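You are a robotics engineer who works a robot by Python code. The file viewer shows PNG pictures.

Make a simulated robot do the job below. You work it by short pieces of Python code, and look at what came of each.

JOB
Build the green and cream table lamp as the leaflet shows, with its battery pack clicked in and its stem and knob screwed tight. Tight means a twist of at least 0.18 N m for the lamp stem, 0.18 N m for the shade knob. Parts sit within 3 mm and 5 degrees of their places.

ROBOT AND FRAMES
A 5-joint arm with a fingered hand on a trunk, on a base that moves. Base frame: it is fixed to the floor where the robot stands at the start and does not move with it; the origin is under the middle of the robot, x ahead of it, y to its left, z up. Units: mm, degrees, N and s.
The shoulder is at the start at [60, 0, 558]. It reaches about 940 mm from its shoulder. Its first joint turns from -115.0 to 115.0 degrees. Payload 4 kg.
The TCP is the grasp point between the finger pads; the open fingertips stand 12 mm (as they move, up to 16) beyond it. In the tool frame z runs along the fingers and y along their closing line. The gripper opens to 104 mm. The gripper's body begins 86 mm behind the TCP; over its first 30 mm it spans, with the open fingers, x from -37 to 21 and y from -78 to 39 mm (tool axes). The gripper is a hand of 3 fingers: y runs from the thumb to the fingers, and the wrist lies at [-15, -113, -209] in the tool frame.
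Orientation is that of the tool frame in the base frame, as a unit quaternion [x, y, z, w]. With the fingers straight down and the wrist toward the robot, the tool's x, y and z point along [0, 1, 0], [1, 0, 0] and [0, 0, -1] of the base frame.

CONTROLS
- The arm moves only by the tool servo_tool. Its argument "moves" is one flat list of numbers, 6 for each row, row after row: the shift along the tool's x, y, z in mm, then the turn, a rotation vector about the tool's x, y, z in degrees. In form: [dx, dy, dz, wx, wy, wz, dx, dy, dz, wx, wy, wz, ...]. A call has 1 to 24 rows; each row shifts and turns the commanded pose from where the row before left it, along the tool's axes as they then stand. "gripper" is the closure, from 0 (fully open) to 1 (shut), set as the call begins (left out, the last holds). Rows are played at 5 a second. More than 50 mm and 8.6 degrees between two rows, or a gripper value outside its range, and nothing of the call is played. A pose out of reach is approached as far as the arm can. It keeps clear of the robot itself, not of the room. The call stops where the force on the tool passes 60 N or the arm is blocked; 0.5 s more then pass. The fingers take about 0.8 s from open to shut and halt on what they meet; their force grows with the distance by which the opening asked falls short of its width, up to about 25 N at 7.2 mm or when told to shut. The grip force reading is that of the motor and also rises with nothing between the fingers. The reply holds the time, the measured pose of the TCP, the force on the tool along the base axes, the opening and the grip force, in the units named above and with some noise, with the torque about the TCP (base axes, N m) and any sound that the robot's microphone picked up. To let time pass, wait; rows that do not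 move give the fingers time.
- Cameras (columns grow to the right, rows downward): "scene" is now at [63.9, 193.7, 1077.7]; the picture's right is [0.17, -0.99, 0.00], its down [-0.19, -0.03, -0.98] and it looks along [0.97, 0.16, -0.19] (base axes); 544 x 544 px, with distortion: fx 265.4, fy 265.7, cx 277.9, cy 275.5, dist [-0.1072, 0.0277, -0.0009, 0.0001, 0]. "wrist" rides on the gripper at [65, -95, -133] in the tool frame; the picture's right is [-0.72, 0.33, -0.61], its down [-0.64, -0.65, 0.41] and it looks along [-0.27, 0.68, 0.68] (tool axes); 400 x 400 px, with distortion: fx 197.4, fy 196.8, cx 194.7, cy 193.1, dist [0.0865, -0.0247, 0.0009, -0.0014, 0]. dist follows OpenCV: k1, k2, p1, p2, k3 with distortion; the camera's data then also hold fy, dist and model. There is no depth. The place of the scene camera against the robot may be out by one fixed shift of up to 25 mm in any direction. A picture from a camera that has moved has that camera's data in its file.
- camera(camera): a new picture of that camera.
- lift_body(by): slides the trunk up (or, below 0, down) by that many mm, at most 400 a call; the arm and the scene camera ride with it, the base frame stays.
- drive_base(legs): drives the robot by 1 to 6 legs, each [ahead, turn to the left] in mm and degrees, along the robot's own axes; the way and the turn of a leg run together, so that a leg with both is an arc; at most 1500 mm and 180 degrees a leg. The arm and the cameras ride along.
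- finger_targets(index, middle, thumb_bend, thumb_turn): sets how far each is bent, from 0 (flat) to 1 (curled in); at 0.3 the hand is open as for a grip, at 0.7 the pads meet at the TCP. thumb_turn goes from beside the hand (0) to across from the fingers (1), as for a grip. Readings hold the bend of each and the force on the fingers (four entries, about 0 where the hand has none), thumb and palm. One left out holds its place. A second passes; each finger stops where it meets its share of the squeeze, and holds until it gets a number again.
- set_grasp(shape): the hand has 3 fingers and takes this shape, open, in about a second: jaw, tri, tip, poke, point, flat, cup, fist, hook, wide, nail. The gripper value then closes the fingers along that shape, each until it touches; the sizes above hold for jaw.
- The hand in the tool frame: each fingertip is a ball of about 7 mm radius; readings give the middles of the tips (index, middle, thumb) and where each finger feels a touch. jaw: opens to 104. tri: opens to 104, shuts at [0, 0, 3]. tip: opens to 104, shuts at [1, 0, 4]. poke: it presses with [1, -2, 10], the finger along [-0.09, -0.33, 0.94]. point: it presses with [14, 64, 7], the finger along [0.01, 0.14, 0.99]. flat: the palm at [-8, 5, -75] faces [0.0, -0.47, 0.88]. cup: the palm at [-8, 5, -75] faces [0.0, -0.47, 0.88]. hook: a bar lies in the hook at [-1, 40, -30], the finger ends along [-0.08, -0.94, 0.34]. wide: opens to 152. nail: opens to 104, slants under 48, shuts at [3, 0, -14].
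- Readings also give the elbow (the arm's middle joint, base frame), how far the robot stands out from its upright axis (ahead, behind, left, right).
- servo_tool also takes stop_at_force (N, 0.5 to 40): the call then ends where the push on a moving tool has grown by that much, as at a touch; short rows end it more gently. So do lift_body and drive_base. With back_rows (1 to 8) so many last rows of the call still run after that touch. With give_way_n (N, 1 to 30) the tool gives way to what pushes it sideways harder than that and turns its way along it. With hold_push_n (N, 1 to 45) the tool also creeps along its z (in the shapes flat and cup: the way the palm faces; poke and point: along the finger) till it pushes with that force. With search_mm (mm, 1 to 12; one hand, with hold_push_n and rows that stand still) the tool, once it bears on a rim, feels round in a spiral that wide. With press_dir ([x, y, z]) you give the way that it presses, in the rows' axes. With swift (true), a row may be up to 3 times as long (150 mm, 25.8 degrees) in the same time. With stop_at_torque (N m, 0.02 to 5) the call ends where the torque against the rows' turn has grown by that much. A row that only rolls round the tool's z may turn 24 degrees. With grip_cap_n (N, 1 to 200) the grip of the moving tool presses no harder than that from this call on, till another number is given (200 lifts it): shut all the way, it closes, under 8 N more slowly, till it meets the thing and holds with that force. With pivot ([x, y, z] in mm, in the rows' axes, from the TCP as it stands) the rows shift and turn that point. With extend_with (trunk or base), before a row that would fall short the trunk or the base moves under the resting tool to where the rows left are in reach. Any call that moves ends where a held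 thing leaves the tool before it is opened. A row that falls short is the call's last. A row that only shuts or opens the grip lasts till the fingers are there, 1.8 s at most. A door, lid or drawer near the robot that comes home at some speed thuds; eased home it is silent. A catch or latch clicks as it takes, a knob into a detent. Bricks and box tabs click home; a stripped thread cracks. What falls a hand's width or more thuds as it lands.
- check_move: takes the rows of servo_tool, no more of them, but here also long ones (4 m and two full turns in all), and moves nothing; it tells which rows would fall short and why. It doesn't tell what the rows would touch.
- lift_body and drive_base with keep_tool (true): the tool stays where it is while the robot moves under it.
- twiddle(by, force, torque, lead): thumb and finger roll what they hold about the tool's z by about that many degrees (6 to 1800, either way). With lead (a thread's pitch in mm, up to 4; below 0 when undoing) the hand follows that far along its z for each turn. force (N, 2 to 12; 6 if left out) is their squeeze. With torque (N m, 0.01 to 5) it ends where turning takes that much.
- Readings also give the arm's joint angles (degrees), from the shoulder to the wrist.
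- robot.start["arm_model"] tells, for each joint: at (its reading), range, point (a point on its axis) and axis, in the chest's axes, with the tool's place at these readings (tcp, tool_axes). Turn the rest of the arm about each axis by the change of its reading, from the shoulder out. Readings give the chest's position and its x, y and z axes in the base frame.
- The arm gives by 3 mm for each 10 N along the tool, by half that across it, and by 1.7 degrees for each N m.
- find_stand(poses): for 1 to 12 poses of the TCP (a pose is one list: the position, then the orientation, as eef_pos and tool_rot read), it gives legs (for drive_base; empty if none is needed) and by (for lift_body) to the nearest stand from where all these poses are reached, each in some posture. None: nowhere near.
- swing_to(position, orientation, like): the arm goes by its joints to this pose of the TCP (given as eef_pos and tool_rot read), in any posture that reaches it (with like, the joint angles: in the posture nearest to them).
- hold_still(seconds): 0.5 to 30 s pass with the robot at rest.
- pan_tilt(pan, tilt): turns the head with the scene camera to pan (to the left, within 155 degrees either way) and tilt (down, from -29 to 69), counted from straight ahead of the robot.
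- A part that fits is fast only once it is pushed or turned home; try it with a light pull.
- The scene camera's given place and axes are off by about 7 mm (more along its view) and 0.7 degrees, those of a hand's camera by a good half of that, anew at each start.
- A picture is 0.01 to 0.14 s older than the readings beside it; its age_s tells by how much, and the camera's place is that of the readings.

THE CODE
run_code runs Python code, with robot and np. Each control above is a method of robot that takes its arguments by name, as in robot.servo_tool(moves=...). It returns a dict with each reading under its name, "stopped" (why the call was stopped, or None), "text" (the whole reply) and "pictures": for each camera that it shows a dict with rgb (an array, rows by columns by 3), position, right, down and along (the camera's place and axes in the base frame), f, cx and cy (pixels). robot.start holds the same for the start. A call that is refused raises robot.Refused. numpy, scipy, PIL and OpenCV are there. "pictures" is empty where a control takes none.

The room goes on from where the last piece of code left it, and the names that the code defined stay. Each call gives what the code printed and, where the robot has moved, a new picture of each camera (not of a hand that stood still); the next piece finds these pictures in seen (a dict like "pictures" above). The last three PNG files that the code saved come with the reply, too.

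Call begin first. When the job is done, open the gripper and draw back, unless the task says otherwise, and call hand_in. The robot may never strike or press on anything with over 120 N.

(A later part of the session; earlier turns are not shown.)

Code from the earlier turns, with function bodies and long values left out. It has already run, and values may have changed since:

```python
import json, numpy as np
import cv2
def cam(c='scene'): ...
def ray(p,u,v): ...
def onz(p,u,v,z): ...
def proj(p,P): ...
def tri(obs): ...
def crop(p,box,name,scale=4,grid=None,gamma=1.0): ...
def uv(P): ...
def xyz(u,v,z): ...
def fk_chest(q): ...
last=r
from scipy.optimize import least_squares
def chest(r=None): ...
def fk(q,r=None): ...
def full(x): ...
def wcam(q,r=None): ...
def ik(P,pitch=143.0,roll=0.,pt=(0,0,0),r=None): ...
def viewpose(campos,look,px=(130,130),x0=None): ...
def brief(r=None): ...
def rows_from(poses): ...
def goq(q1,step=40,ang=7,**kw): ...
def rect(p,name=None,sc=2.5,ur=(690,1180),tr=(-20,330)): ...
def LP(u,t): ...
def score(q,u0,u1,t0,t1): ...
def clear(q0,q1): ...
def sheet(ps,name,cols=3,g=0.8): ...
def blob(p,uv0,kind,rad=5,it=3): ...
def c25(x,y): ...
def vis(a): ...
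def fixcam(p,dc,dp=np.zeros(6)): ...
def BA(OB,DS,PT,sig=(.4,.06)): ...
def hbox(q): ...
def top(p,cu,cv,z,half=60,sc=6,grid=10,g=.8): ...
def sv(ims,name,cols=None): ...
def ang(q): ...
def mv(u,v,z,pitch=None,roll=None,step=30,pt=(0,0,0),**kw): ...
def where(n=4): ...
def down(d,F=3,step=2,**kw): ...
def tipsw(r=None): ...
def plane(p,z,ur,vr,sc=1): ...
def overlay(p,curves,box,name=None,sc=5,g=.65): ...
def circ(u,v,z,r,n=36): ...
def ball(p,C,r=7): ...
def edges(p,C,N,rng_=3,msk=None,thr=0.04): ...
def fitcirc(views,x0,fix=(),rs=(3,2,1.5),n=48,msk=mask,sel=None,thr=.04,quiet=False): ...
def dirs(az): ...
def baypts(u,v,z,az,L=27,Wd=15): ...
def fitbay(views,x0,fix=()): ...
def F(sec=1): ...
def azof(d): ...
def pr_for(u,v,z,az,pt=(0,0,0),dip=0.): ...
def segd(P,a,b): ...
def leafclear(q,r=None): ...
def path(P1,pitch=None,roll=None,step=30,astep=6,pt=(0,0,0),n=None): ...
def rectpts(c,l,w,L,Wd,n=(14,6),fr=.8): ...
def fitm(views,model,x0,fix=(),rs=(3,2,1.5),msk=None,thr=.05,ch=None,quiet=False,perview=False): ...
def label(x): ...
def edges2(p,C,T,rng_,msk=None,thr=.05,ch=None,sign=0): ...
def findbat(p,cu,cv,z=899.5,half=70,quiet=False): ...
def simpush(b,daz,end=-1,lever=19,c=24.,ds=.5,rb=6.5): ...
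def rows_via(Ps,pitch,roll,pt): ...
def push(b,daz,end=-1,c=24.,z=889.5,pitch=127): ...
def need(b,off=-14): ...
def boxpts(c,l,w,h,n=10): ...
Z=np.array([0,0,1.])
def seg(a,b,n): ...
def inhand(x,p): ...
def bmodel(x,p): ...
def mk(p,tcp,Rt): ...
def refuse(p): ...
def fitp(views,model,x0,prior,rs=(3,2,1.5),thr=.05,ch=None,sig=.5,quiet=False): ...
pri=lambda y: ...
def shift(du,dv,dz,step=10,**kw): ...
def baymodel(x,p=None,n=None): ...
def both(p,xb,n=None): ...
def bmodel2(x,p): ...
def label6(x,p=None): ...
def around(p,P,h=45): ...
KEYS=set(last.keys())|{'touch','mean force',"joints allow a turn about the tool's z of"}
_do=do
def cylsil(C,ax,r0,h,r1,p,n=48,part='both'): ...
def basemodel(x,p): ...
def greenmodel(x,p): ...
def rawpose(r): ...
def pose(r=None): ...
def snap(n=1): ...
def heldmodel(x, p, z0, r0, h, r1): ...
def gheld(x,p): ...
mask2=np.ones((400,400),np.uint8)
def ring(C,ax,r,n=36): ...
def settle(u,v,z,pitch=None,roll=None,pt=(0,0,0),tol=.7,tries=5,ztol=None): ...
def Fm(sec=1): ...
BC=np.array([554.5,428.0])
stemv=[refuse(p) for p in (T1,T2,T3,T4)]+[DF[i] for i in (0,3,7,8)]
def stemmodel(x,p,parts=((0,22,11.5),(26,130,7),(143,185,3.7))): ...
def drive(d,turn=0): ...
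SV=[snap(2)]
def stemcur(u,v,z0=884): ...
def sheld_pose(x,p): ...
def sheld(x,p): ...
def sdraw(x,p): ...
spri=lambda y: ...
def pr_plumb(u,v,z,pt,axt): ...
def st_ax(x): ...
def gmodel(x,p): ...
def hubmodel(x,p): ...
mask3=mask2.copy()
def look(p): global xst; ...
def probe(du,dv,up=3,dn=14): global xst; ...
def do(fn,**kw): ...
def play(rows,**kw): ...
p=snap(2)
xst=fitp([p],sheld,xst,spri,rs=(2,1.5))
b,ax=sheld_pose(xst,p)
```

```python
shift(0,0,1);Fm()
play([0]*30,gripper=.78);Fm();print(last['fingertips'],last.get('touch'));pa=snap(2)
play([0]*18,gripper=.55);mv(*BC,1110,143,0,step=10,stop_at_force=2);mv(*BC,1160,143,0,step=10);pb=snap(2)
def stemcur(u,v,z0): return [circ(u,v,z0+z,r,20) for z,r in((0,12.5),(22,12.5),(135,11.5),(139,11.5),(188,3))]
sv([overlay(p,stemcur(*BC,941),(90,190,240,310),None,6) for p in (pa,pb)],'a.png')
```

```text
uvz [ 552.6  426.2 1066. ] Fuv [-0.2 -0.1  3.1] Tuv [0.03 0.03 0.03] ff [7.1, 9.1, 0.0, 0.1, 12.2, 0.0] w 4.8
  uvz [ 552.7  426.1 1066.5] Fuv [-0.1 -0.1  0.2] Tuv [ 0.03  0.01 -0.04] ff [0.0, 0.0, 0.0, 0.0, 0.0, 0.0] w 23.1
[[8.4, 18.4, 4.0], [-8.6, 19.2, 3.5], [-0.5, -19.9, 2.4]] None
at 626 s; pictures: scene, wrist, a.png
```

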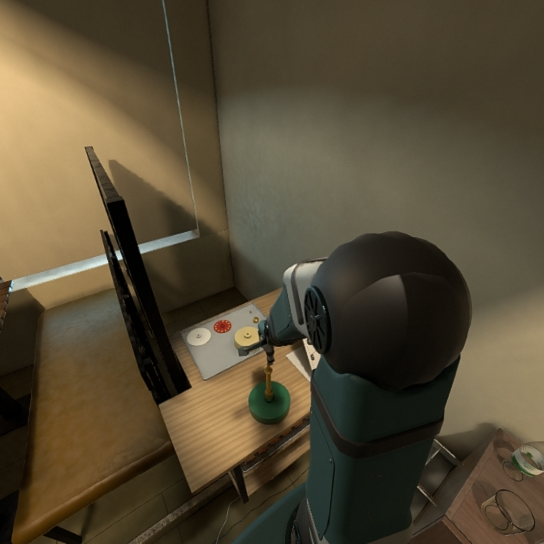

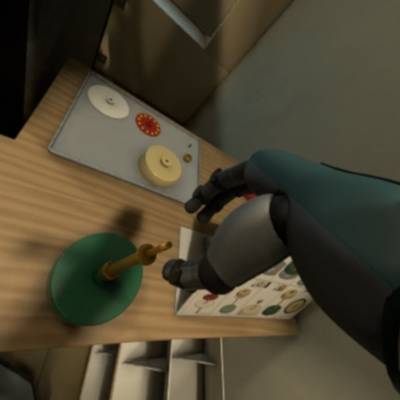

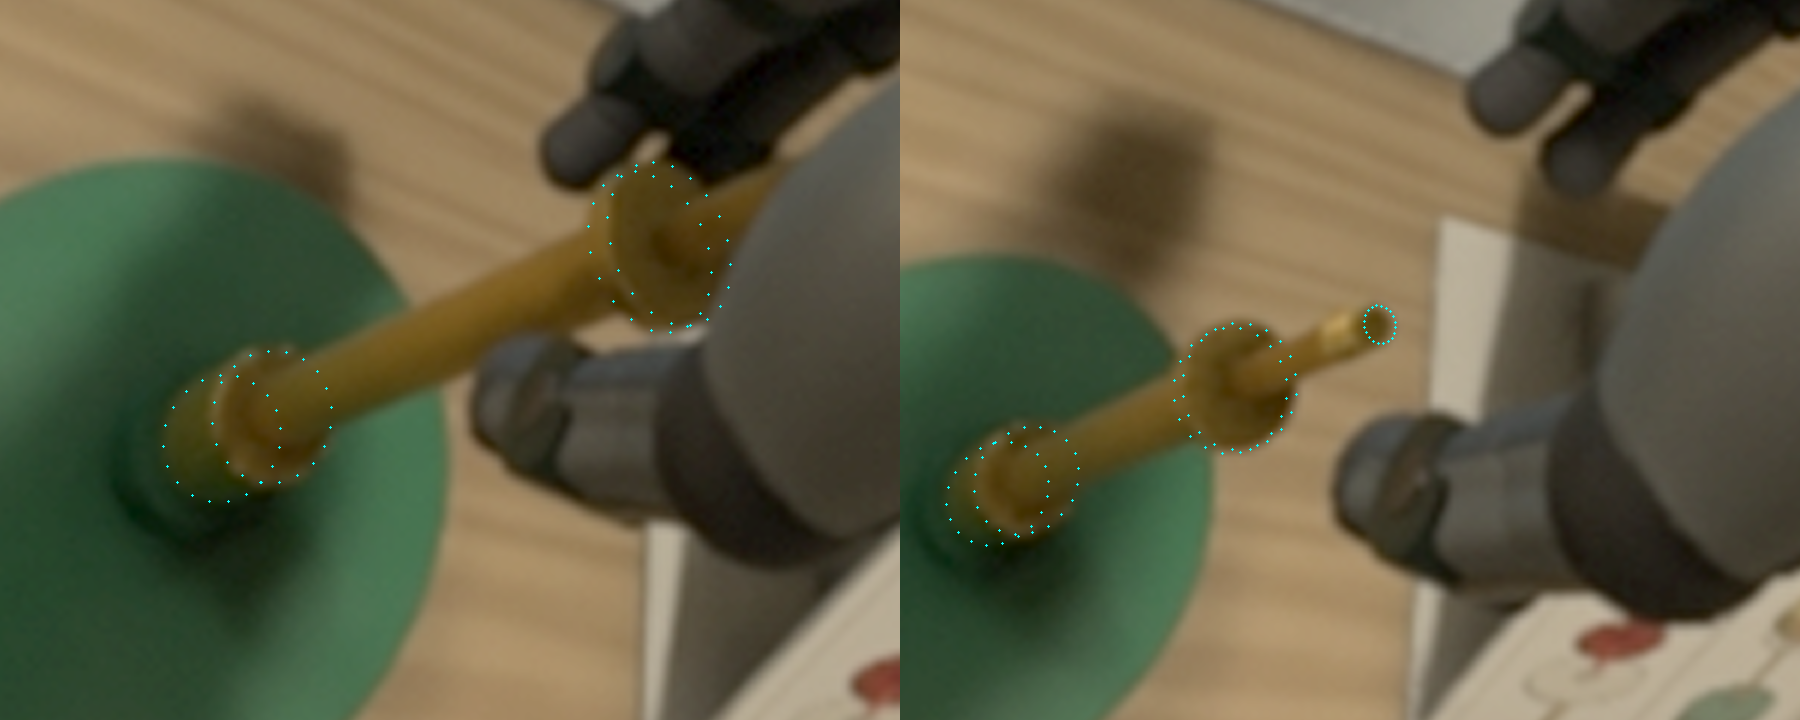

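```python
def collarfit(p,z=1080,quiet=False):
    def m(x,p):
        P,T=cylsil(xyz(x[0],x[1],x[2]-4),Z,11.4,4,11.4,p,24);return P,T
    return m
def stemall(x,p):
    P1,T1=cylsil(xyz(x[0],x[1],x[2]+135),Z,11.3,4,11.3,p,24);P2,T2=stemmodel([*x[:3],0,0],p,((60,120,7),(150,185,3.1)))
    return np.vstack([P1,P2]),np.vstack([T1,T2])
print(fitm([pa,pb],stemall,(*BC,941),msk=mask2,perview=True))
for p in (pa,pb): fitm([p],stemall,(*BC,941),fix=(0,1),msk=mask2,perview=True)
mv(520,520,1160,143,0)
do('set_grasp',shape='tip');play([0]*18,gripper=.7)
r=do('finger_targets',middle=0.25);print(r['fingertips'],r['bend'])
try:
    r=do('twiddle',by=20,force=3);print(r['text'])
except Exception as e: print('refused',e)
```

```text
[552.3 427.3 945.6] n 43 mad 0.16
[552.30993266 427.34719954 945.60331886]
[554.5 428.  942.5] n 5 mad 0.4
[554.5 428.  942.2] n 34 mad 0.49
[[0.2, 22.8, 3.3], [-10.1, 0.4, -32.0], [-0.4, -24.4, 2.7]] [0.57, 0.84, 0.58, 1.0]
   >> twiddle {'fingers rolled': 0.0, 'strokes': 0}
time: 631.7
eef_pos: [706.8, 198.2, 1159.7]
tool_rot: [0.38, 0.925, 0.001, 0.0]
wrist_force: [0.4, 0.2, -0.5]
torque: [0.01, -0.02, -0.04]
width: 31.5
grip_force: 0.0
shape: fingers
bend: [0.57, 0.84, 0.58, 1.0]
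finger forces: [0.0, 0.0, 0.0, 0.1, 0.0, 0.1]
fingertips: [[0.2, 22.8, 3.3], [-10.1, 0.4, -32.0], [-0.4, -24.4, 2.7]]
joint angles: [14.9, 14.3, 0.0, 124.8, 0.0, 3.8, 0.0]
elbow: [455.1, -79.8, 1608.5]
trunk travel left (down, up): [-806.0, 184.0]
robot x, y, heading: [339.3, -215.6, 60.3]
stands out: [592.0, 286.0, 326.0, 326.0]
chest position: [340.4, -215.4, 1292.2]
chest axes: [[0.4958, 0.8684, 0.0], [-0.8684, 0.4958, 0.0], [0.0, 0.0, 1.0]]
head pan, tilt: [-34.9, 34.9]
fingers rolled: 0.0
strokes: 0
stopped: not in this shape
at 632 s; pictures: scene, wrist
```

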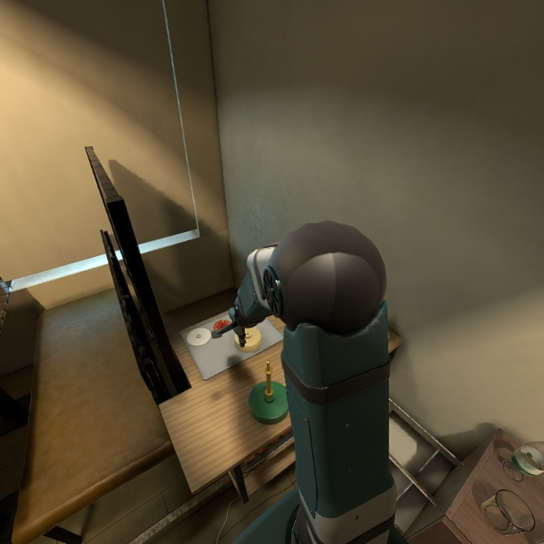

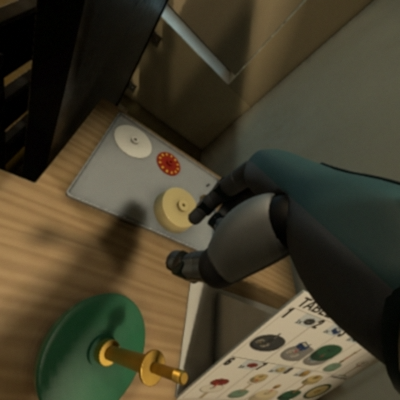

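```python
do('set_grasp',shape='tip');play([0]*18,gripper=.72)
mv(*BC,1160,143,0);mv(*BC,1116,143,0,step=6,stop_at_force=2);print(settle(554.3,428,1116,143,0,tol=.5,ztol=1.5));pa=snap(2)
def sz(p): return fitm([p],stemall,(*BC,941),fix=(0,1),msk=mask2,perview=True)
sz(pa)
r=do('twiddle',by=180,force=4,lead=1.25,torque=0.05);print(r['text']);pb=snap(2);sz(pb)
sv([overlay(p,stemcur(*BC,941),(90,190,240,310),None,6) for p in (pa,pb)],'a.png')
```

```text
[ 554.5  427.3 1114.8]
[554.5 428.  939.9] n 22 mad 0.41
   >> twiddle {'fingers rolled': 129.0, 'strokes': 3}
time: 679.0
eef_pos: [681.9, 107.1, 1113.9]
tool_rot: [0.418, 0.908, -0.008, 0.009]
wrist_force: [0.3, 0.0, -0.2]
torque: [-0.02, 0.0, 0.04]
width: 23.6
grip_force: 0.1
shape: tip
bend: [0.6, 0.93, 0.61, 1.0]
finger forces: [0.0, 0.1, 0.0, 0.0, 0.0, 0.0]
fingertips: [[0.3, 18.8, 3.6], [-9.2, -3.3, -46.4], [0.1, -20.5, 3.3]]
joint angles: [21.4, 10.7, 0.0, 140.9, 0.0, -8.2, -2.1]
elbow: [449.0, -99.9, 1621.3]
trunk travel left (down, up): [-806.0, 184.0]
robot x, y, heading: [339.3, -215.6, 60.3]
stands out: [497.0, 286.0, 326.0, 326.0]
chest position: [340.4, -215.2, 1292.2]
chest axes: [[0.4958, 0.8684, -0.0001], [-0.8684, 0.4958, -0.0001], [-0.0001, 0.0001, 1.0]]
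head pan, tilt: [-34.9, 34.9]
fingers rolled: 129.0
strokes: 3
stopped: it turns too hard, or the strokes slip, at about 0.01 N m
[554.5 428.  942.6] n 11 mad 0.2
at 680 s; pictures: scene, wrist, a.png
```

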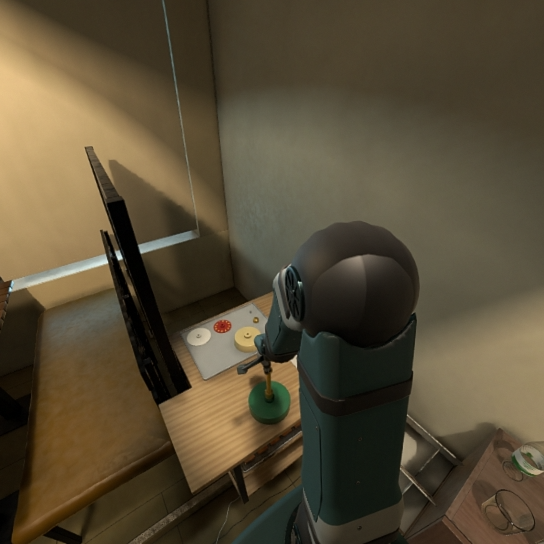

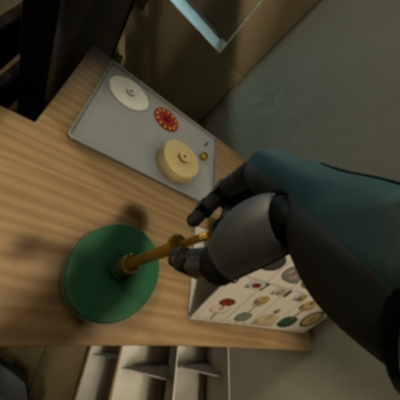

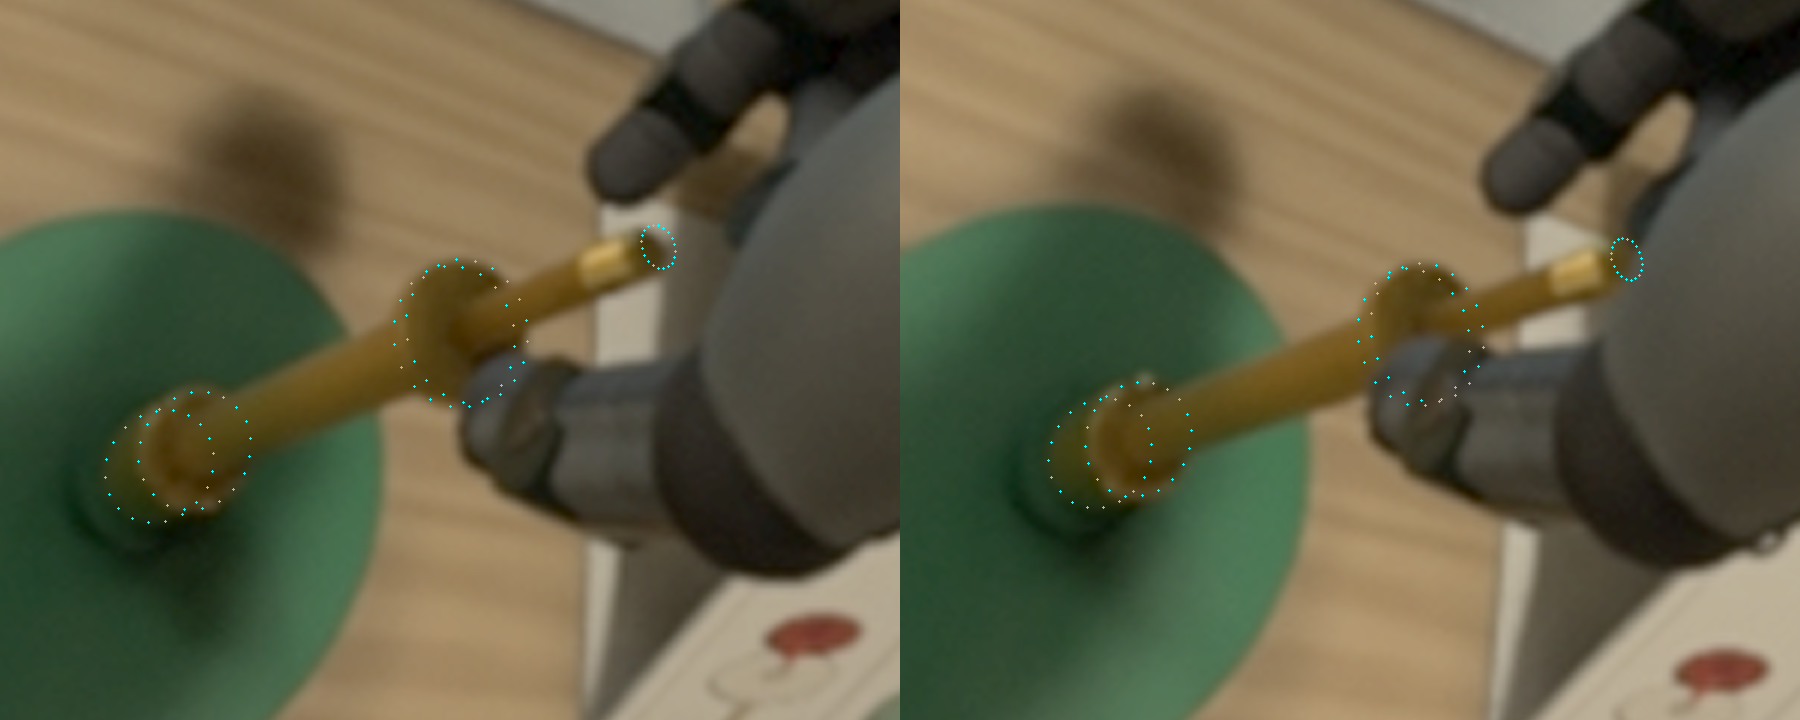

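```python
play([0]*12,gripper=.6);mv(*BC,1160,143,0,step=10);do('set_grasp',shape='tri');play([0]*18,gripper=.58)
PS=np.array([-.8,1.5,3.5])
def pr_phi(phi,dip=0):
    # closing line turned by phi from the arm's plane, dip below level
    f=lambda x:(lambda y:[np.degrees(np.arcsin(y[2]))+dip,-np.degrees(np.arctan2(y[1],y[0]))-phi])(fk_chest([0,0,0,0,0,x[0],x[1]])[1][:,1])
    return least_squares(f,[143,phi*1.1]).x
def sweep_rows(phi0,phi1,n,pt,dz=0.,dip=0):
    q0=np.array(last['joint angles']);p0,R0,_=fk(q0);C=p0+R0@pt;ps=[]
    for i in range(n+1):
        t=i/n;q,e=ik(C+Z*dz*t,*pr_phi(phi0+(phi1-phi0)*t,dip),pt);assert e<.3,(q,e);ps.append(fk(q)[:2])
    return rows_from(ps)
def TQ(n=6):
    rs=[do('hold_still',seconds=.5) for _ in range(n)]
    return np.mean([uv(np.array(r.get('mean force',r['wrist_force']))) for r in rs],0),np.mean([uv(np.array(r['torque'])) for r in rs],0)
def show(tag='',n=6):
    f,t=TQ(n);p,Rm=pose();print(tag,'at',np.round(uv(p+Rm@PS),1),'az',round(azof(Rm[:,1]),1),'F',np.round(f,1),'T',np.round(t,3),'ff',[last['finger forces'][i] for i in(0,1,4)]);return f,t
mv(*BC,1095,143,0,pt=PS,step=10,stop_at_force=2);mv(*BC,1061,143,0,pt=PS,step=5,stop_at_force=2)
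mv(*BC,1061,*pr_phi(-12),pt=PS,stop_at_force=2);print(settle(554.4,428,1061,*pr_phi(-12),pt=PS,tol=.6,ztol=1.5))
play([0]*18,gripper=.76);show('open',10)
play([0]*36,gripper=1,grip_cap_n=10);show('shut');print(last['fingertips'],last.get('touch'))
for a in (-12,-6,0,6):
    play(sweep_rows(a,a+6,3,PS,-.1));show(a+6)
print(last['fingertips'],last.get('touch'))
```

```text
[ 554.6  427.6 1060.8]
open at [ 554.6  427.6 1060.9] az 9.8 F [ 0. -0. -0.] T [-0.004  0.008 -0.007] ff [0.1, 0.0, 0.0]
shut at [ 554.6  427.6 1060.9] az 9.8 F [ 0.4 -0.5  0.1] T [0.022 0.008 0.015] ff [2.4, 4.3, 6.3]
[[9.1, 9.0, 3.8], [-8.1, 11.3, 3.5], [-0.5, -10.8, 2.5]] [[3.9, 5.4, 4.7], [-4.7, 7.4, 3.6], [0.3, -6.0, 1.4]]
-6 at [ 553.6  428.3 1060.9] az 16.4 F [ 0.7 -1.   0.4] T [ 0.015 -0.009  0.018] ff [1.7, 4.5, 6.5]
0 at [ 554.1  428.4 1060.8] az 23.3 F [-0.5 -0.9  0. ] T [ 0.024 -0.023  0.   ] ff [1.9, 4.3, 6.6]
6 at [ 553.8  427.3 1061. ] az 29.9 F [ 0.  -0.4  0.2] T [ 0.021 -0.044  0.01 ] ff [2.5, 5.2, 6.1]
12 at [ 554.   427.4 1060.4] az 36.3 F [ 0.1 -0.1  0.1] T [-0.013 -0.048  0.038] ff [3.7, 5.6, 6.7]
[[8.6, 8.5, 3.7], [-8.8, 11.2, 2.8], [0.4, -11.4, 2.9]] [[5.2, 5.1, 2.9], [-5.9, 7.2, 6.0], [-1.1, -6.6, 0.9]]
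at 719 s; pictures: scene, wrist
```

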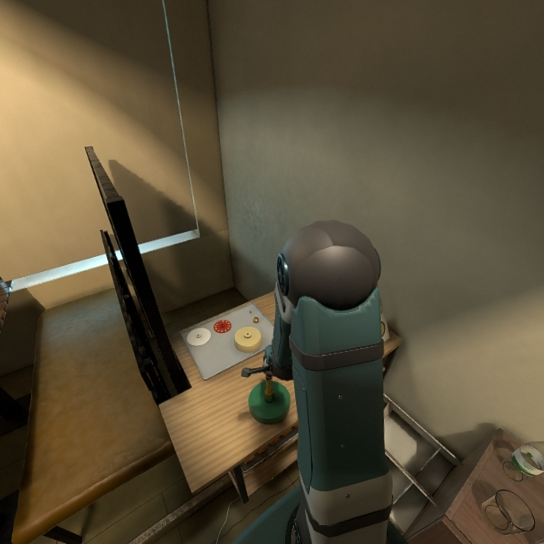

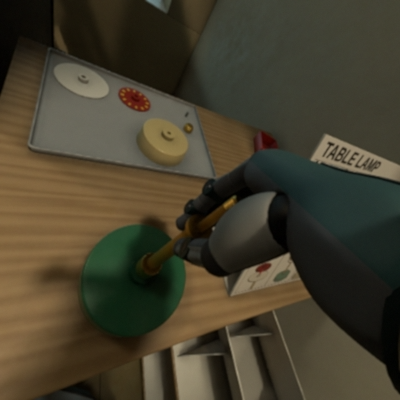

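```python
def phi_now():
    q=last['joint angles'];y=fk_chest([0,0,0,0,0,q[1]+q[3]+q[5],q[6]])[1][:,1];return -np.degrees(np.arctan2(y[1],y[0]))
play(sweep_rows(12,22,4,PS,-.1));show(22)
ZS=1061.
def stroke(a=-22,b=22,cap=10,dz=-.3,n=4,gopen=.74,pic=False):
    play([0]*12,gripper=gopen)
    r=play(sweep_rows(phi_now(),a,8,PS));
    if np.linalg.norm(r['wrist_force'])>3: print('rubs',r['wrist_force'],r.get('touch'))
    settle(554.3,427.8,ZS,*pr_phi(a),pt=PS,tol=.8,ztol=1.2,tries=2)
    play([0]*30,gripper=1,grip_cap_n=cap)
    r=play(sweep_rows(a,b,12,PS,dz),stop_at_torque=.2)
    return show('end',n)
def height():
    play([0]*12,gripper=.74);play(sweep_rows(phi_now(),0,5,PS));play([0]*12,gripper=.55);p=snap(2)
    x=fitm([p],stemall,(*BC,ZS-120),fix=(0,1),msk=mask4,perview=True,quiet=True);return x[2],p
mask4=np.ones((400,400),np.uint8);cv2.fillPoly(mask4,[np.array([[185,190],[255,140],[400,170],[400,400],[380,400],[285,270],[215,305],[160,285],[165,255],[205,250],[215,222],[190,212]])],0)
for i in range(4): stroke()
h,p=height();print(h)
overlay(p,stemcur(*BC,h),(90,190,240,310),'a.png',6);
```

```text
22 at [ 554.5  427.5 1060. ] az 47.1 F [1.3 1.6 0.2] T [-0.042 -0.071  0.005] ff [5.5, 6.4, 5.7]
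end at [ 554.5  427.8 1061.6] az 47.5 F [-2.7  1.   0.4] T [-0.064 -0.039  0.018] ff [6.6, 4.9, 9.9]
end at [ 556.   428.5 1059.2] az 47.6 F [-2.6  4.4  0.3] T [-0.135 -0.081  0.02 ] ff [8.5, 7.1, 10.1]
end at [ 554.2  427.8 1060.6] az 47.6 F [-2.   0.8  0.7] T [-0.035 -0.051  0.012] ff [4.9, 5.9, 9.5]
end at [ 556.3  427.4 1060. ] az 47.0 F [ 0.6 -0.8  1.7] T [-0.083 -0.087 -0.005] ff [6.7, 9.1, 11.8]
941.5757059221606
at 772 s; pictures: scene, wrist, a.png
```

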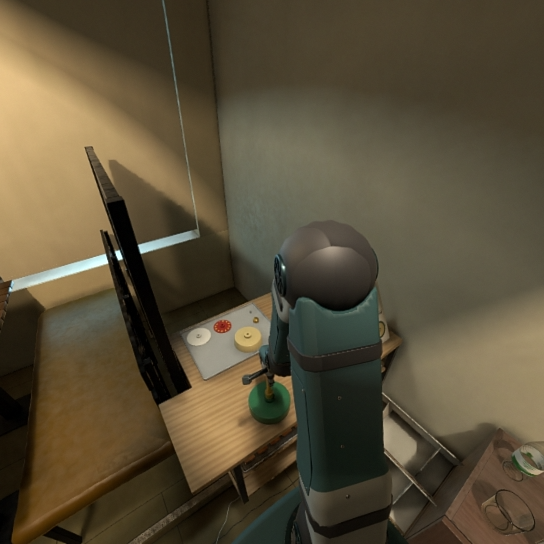

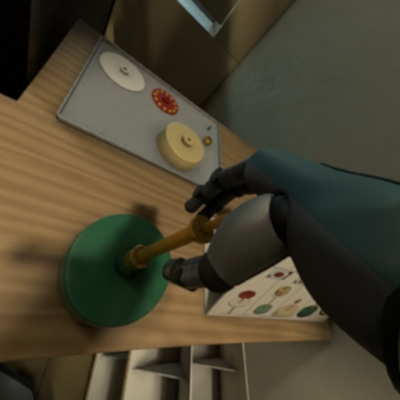

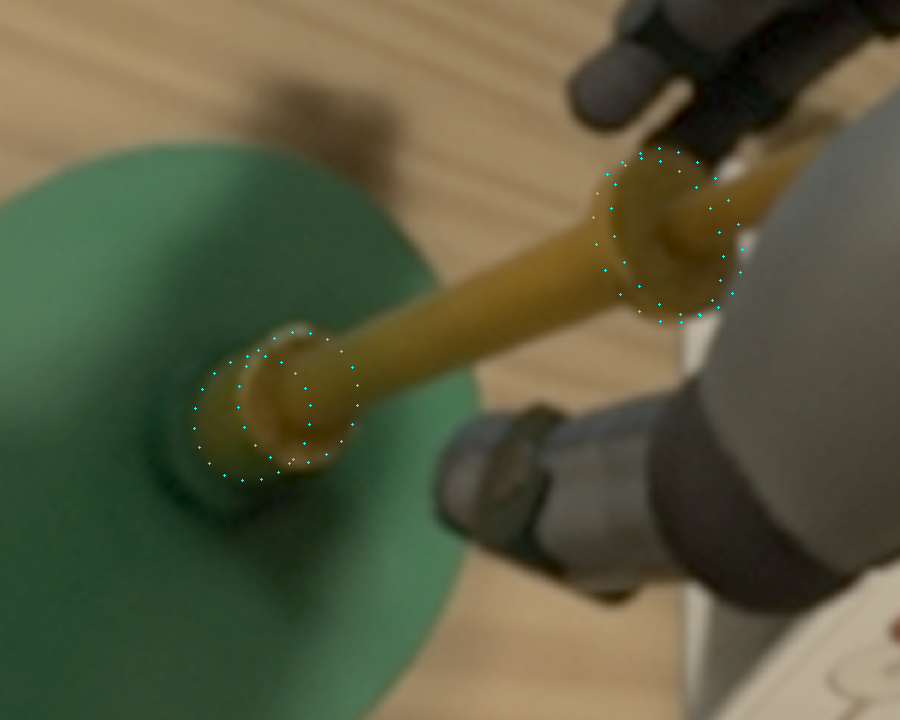

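```python
for i in range(4): stroke(-18,18,cap=9)
play(sweep_rows(phi_now(),phi_now()+.1,1,PS))
for i in range(2): shift(0,0,1.2);show('pull',2)
shift(0,0,-2.4);show('back',2)
h,p=height();print(h)
```

```text
end at [ 555.8  427.4 1060.2] az 43.1 F [-2.3  0.5  0. ] T [-0.015 -0.071  0.022] ff [5.3, 5.5, 9.5]
end at [ 555.2  426.7 1060.2] az 42.9 F [ 0.1 -1.2  2.2] T [-0.027 -0.075  0.01 ] ff [6.4, 7.1, 10.1]
end at [ 554.6  428.6 1061.2] az 43.0 F [-1.7  0.9  0.7] T [-0.008 -0.062  0.023] ff [2.5, 5.3, 7.4]
end at [ 555.1  428.1 1060.6] az 43.2 F [-1.4  3.6  0.5] T [-0.055 -0.085  0.028] ff [6.9, 8.0, 8.8]
pull at [ 555.1  427.9 1060.4] az 43.3 F [-1.5  2.7 -1.3] T [-0.023 -0.082  0.025] ff [6.6, 6.9, 8.0]
pull at [ 555.9  426.8 1059.8] az 43.3 F [-0.7  3.7 -3.7] T [-0.05  -0.074  0.045] ff [6.9, 7.5, 7.8]
back at [ 556.1  427.3 1059.6] az 43.3 F [-0.8  3.7  2.6] T [-0.052 -0.092  0.01 ] ff [8.2, 7.9, 8.2]
939.7051355942813
at 825 s; pictures: scene, wrist
```

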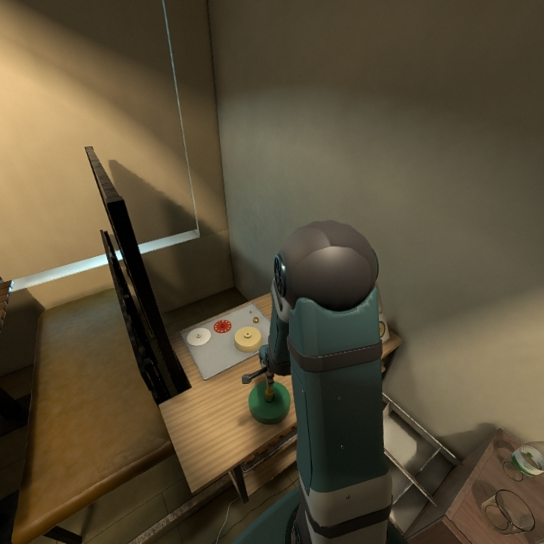

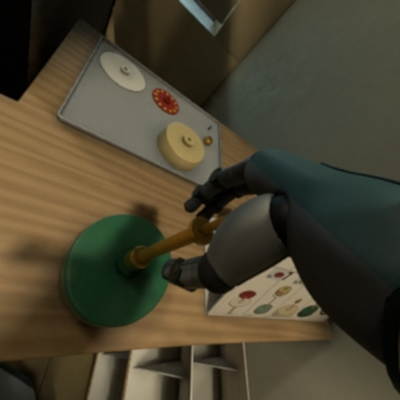

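```python
ZS=1059.
for i in range(8):
    f,t=stroke(-18,18,cap=9)
    if t[2]>.055 or last['stopped']: break
h,p=height();print(h)
```

```text
end at [ 555.9  427.5 1059.2] az 43.1 F [-1.4  3.6  0.3] T [-0.046 -0.097  0.012] ff [6.9, 8.2, 8.7]
end at [ 555.9  428.  1059. ] az 43.0 F [-2.1  0.3 -0.1] T [-0.039 -0.068  0.005] ff [6.1, 6.5, 10.4]
end at [ 555.1  428.8 1059.6] az 43.1 F [-2.   1.2  0.1] T [-0.007 -0.038  0.01 ] ff [4.6, 4.9, 8.2]
end at [ 554.8  428.4 1058.8] az 42.9 F [-3.2  1.7  0.7] T [-0.062 -0.043 -0.005] ff [4.6, 5.0, 8.4]
end at [ 554.7  427.3 1059. ] az 42.8 F [-3.   0.3  2. ] T [-0.016 -0.058  0.025] ff [5.1, 5.7, 9.4]
end at [ 555.6  429.1 1059. ] az 42.8 F [-0.2  3.5  1.3] T [-0.056 -0.054  0.02 ] ff [4.4, 6.8, 7.4]
end at [ 555.1  429.1 1057. ] az 43.0 F [0.2 3.7 0.1] T [-0.046 -0.066  0.022] ff [4.6, 6.4, 6.4]
end at [ 555.6  427.  1057.7] az 43.3 F [-0.5 -0.7  1.5] T [-0.036 -0.074 -0.01 ] ff [5.0, 8.0, 9.4]
939.3896154257066
at 916 s; pictures: scene, wrist
```

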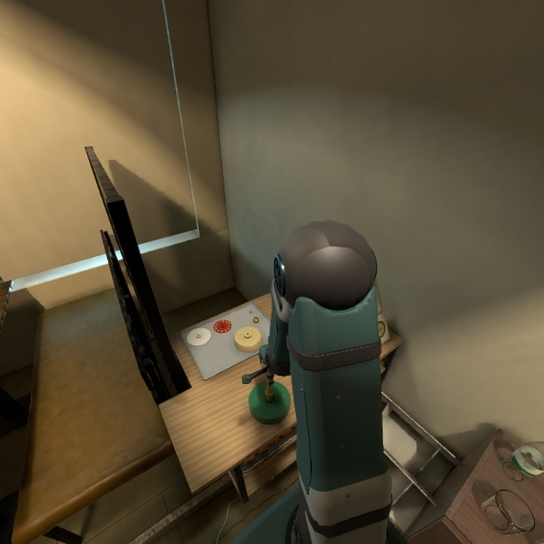

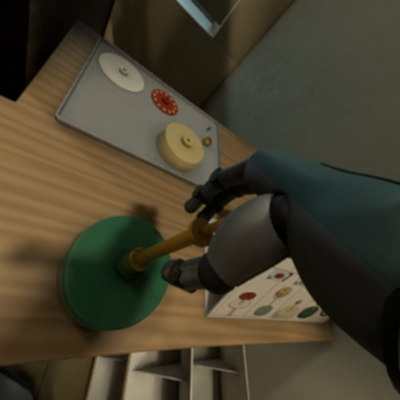

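```python
ZS=1058.
for i in range(14):
    f,t=stroke(-18,18,cap=9)
    if t[2]>.055 or last['stopped']: break
h,p=height();print(h)
```

```text
end at [ 555.7  427.1 1058. ] az 43.0 F [ 0.4 -0.2  0.1] T [-0.053 -0.09   0.015] ff [7.7, 7.2, 8.2]
end at [ 555.7  428.  1057.4] az 43.0 F [-1.8 -1.6  0.1] T [-0.045 -0.083  0.035] ff [4.6, 5.2, 8.9]
end at [ 554.7  427.2 1057.3] az 43.3 F [-2.7  1.6  0.4] T [-0.041 -0.066  0.022] ff [6.4, 4.8, 8.3]
end at [ 555.3  427.7 1057.5] az 42.8 F [-3.4  3.   0. ] T [-0.127 -0.08   0.022] ff [8.9, 6.3, 9.2]
end at [ 554.8  427.  1057.4] az 43.3 F [-2.3  0.9  0.6] T [-0.08  -0.056  0.025] ff [6.0, 5.1, 9.2]
end at [ 556.4  429.8 1057.8] az 43.0 F [-2.1  3.5  0.2] T [-0.094 -0.052  0.032] ff [6.6, 6.2, 7.9]
end at [ 555.   428.6 1058.4] az 42.8 F [-3.3  3.3  0.2] T [-0.092 -0.051  0.022] ff [6.4, 6.4, 9.3]
end at [ 555.4  427.9 1057.2] az 42.7 F [-1.9  1.4  0.3] T [-0.077 -0.089  0.012] ff [5.1, 7.4, 9.5]
end at [ 555.4  428.  1057.3] az 43.0 F [-3.   1.1  2.3] T [-0.063 -0.052  0.042] ff [4.6, 5.7, 9.7]
end at [ 554.1  428.1 1058.5] az 42.8 F [-3.8  3.5  1.2] T [-0.058 -0.112  0.018] ff [6.0, 6.4, 9.2]
end at [ 554.5  429.1 1058.1] az 43.0 F [-3.6  3.5  0.1] T [-0.106 -0.071  0.025] ff [7.1, 5.9, 9.4]
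end at [ 554.7  427.4 1057.3] az 42.8 F [-4.   4.1  1.1] T [-0.095 -0.102  0.025] ff [6.3, 7.7, 9.4]
end at [ 555.4  428.2 1058.2] az 42.9 F [-4.5  3.5  0.1] T [-0.081 -0.085  0.052] ff [6.2, 5.0, 8.6]
end at [ 557.7  428.4 1058.2] az 43.0 F [-3.4  4.9  2.2] T [-0.14  -0.124  0.04 ] ff [8.3, 7.4, 9.2]
938.840290813626
at 1078 s; pictures: scene, wrist
```

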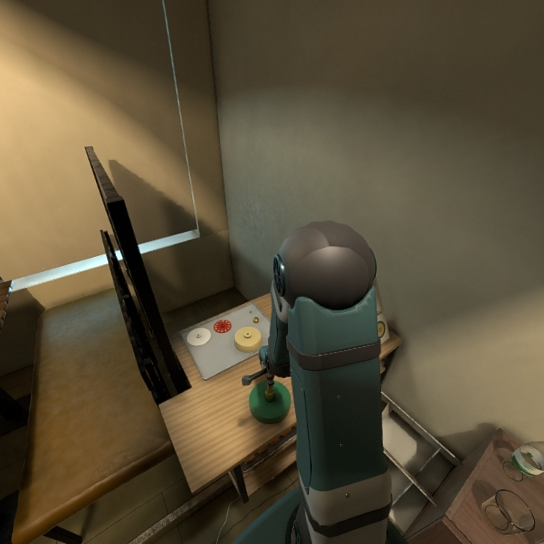

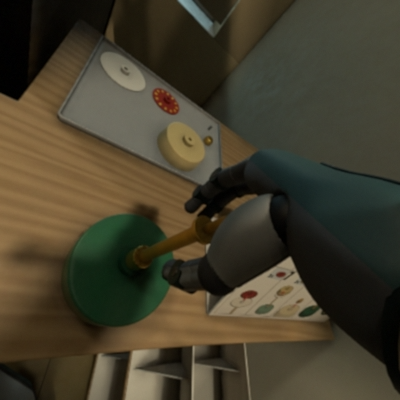

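```python
def regrip(a,cap):
    play([0]*12,gripper=.74);play(sweep_rows(phi_now(),a,6,PS))
    settle(554.3,428.3,ZS,*pr_phi(a),pt=PS,tol=.6,ztol=1.2,tries=3)
    play([0]*48,gripper=1,grip_cap_n=cap)
def relax(f,k=.25):
    if np.hypot(f[0],f[1])>1.5: shift(np.clip(f[0]*k,-1.2,1.2),np.clip(f[1]*k,-1.2,1.2),0)
regrip(-10,20);f,t=show('shut');print(last['fingertips'],last.get('touch'));relax(f)
for a in range(-10,10,4):
    play(sweep_rows(a,a+4,2,PS,0));f,t=show(a+4);relax(f)
    if t[2]>.22: break
print(last['fingertips'],last.get('touch'))
```

```text
shut at [ 552.5  427.8 1057.1] az 12.0 F [-3.6 -1.9 -0.1] T [ 0.016 -0.018  0.01 ] ff [0.9, 13.2, 19.2]
[[7.1, 0.5, 1.5], [-9.8, 12.6, 4.5], [-0.6, -7.7, 3.7]] [[4.0, 7.9, -14.1], [-8.6, 9.1, 4.2], [-0.7, -3.5, 0.9]]
-6 at [ 553.5  427.  1056.8] az 16.3 F [-5.   1.5  0.1] T [-0.016 -0.104  0.008] ff [11.0, 17.6, 19.3]
-2 at [ 554.1  427.1 1057.7] az 20.7 F [-3.1  2.2  0. ] T [-0.108 -0.305  0.018] ff [14.2, 22.8, 18.5]
2 at [ 551.3  428.6 1057.1] az 25.0 F [-3.6  3.2  0.1] T [-0.078 -0.185  0.015] ff [6.0, 14.5, 18.2]
6 at [ 548.9  429.5 1057.6] az 29.3 F [-3.   5.1  0.1] T [ 0.136 -0.1    0.068] ff [0.0, 13.7, 0.9]
10 at [ 547.2  430.5 1057.8] az 33.3 F [-4.7  4.   0. ] T [ 0.085 -0.101  0.033] ff [0.0, 10.4, 1.4]
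[[6.8, 1.1, 1.5], [-7.8, 9.2, 2.8], [-3.0, -0.8, 0.9]] [None, [-8.4, 4.8, 0.8], [-8.1, -7.0, -19.7]]
at 1111 s; pictures: scene, wrist
```

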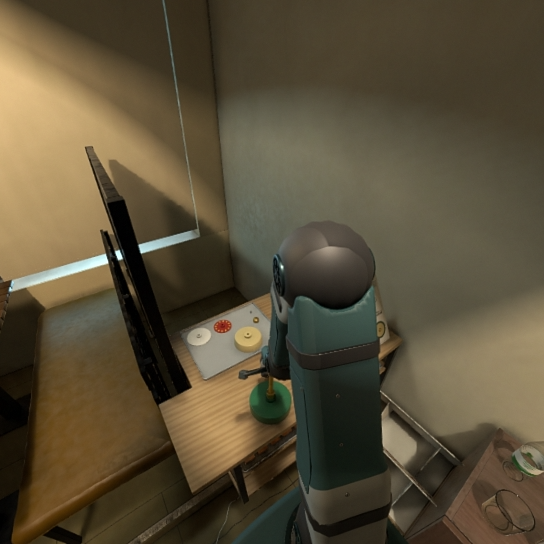

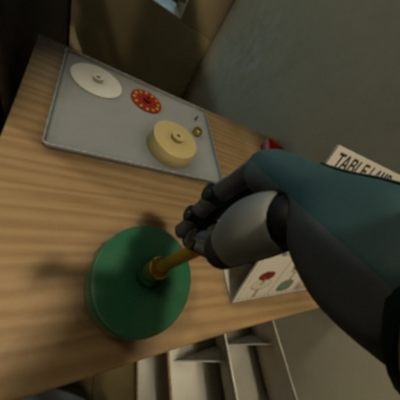

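```python
play([0]*24,gripper=.55);play(sweep_rows(phi_now(),0,3,PS));Fm();pa=snap(2)
shift(0,0,100,step=10,stop_at_force=3);pb=snap(2);mv(600,470,1165,160,-30);pc=snap(2);mv(540,400,1165,150,-50);pd=snap(2)
for p in (pa,pb,pc,pd): fitm([p],gmodel,BC,msk=mask4,perview=True,rs=(5,3,2,1.5))
g=fitm([pa,pb,pc,pd],gmodel,BC,msk=mask4,perview=True,rs=(5,3,2,1.5))
sv([overlay(p,stemcur(*g,937)+[gmodel(g,p)[0]],around(p,xyz(*g,1000),90),None,4) for p in (pa,pb,pc,pd)],'a.png',2)
```

```text
uvz [ 547.4  430.7 1061.6] Fuv [-0.5 -0.1 -0.2] Tuv [-0.03 -0.01  0.02] ff [0.1, 0.0, 0.0, 0.0, 0.0, 0.0] w 47.5
[556.8 426.5] n 31 mad 0.11
[556.9 427. ] n 38 mad 0.14
[555.8 426.7] n 40 mad 0.1
[555.4 426.2] n 39 mad 0.19
[556.3 426.6] n 148 mad 0.27
at 1126 s; pictures: scene, wrist, a.png
```

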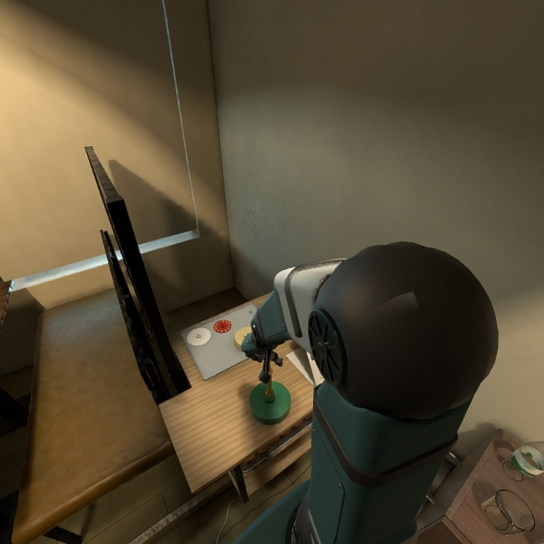

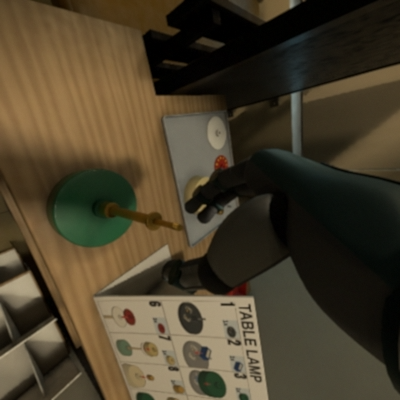

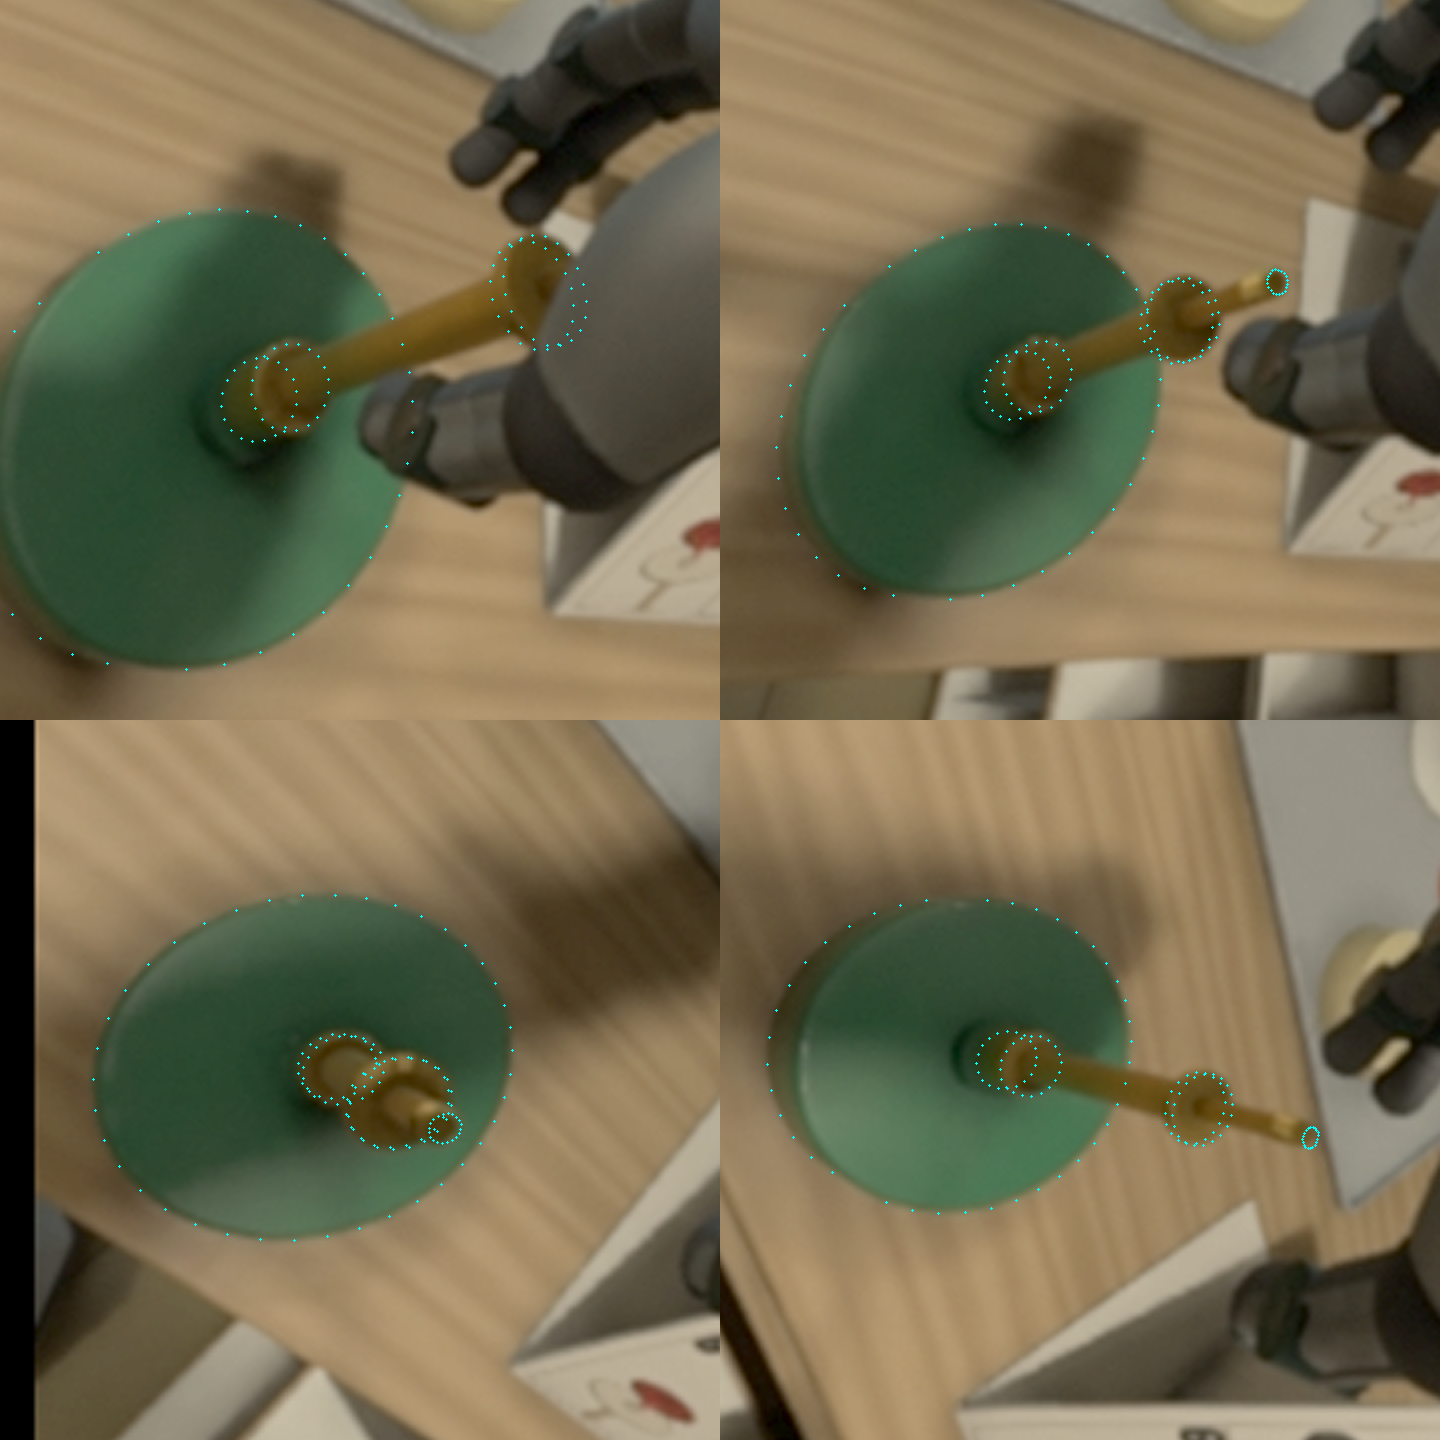

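```python
xs=fitm([pa,pb,pc,pd],stemall,(556,426.6,938),msk=mask4,perview=True)
print(fitm(stemv+SV,stemall,(743,856.9,884),msk=mask4,perview=True))
BC=(xs[:2]+g)/2;print(BC)
do('set_grasp',shape='tri');play([0]*18,gripper=.55);mv(*BC,1165,143,0)
PS=np.array([-.5,.5,3.5]);ZS=xs[2]+137
mv(*BC,1095,143,0,pt=PS,step=10,stop_at_force=2);mv(*BC,ZS,143,0,pt=PS,step=5,stop_at_force=2)
print(settle(*BC,ZS,143,0,pt=PS,tol=.6,ztol=.5));play([0]*18,gripper=.7);p=snap(2)
x=fitm([p],stemall,xs,fix=(0,1),msk=mask4,perview=True);print(np.round(tipsw(),1))
overlay(p,stemcur(*BC,xs[2])+[ball(p,p['tcp']+p['Rt']@np.array(t)) for t in p['tips']],(100,180,260,310),'a.png',7);
```

```text
[555.8 426.8 937.9] n 125 mad 0.37
[744.1 857.9 883.8] n 413 mad 0.32
[744.0513833  857.92310891 883.75236401]
[556.06127306 426.71658053]
[ 556.2  427.  1074.1]
[555.8 426.8 938.4] n 36 mad 0.4
[[ 557.   450.9 1073.9]
 [ 572.6  444.5 1073.2]
 [ 546.7  405.1 1074.6]]
at 1140 s; pictures: scene, wrist, a.png
```

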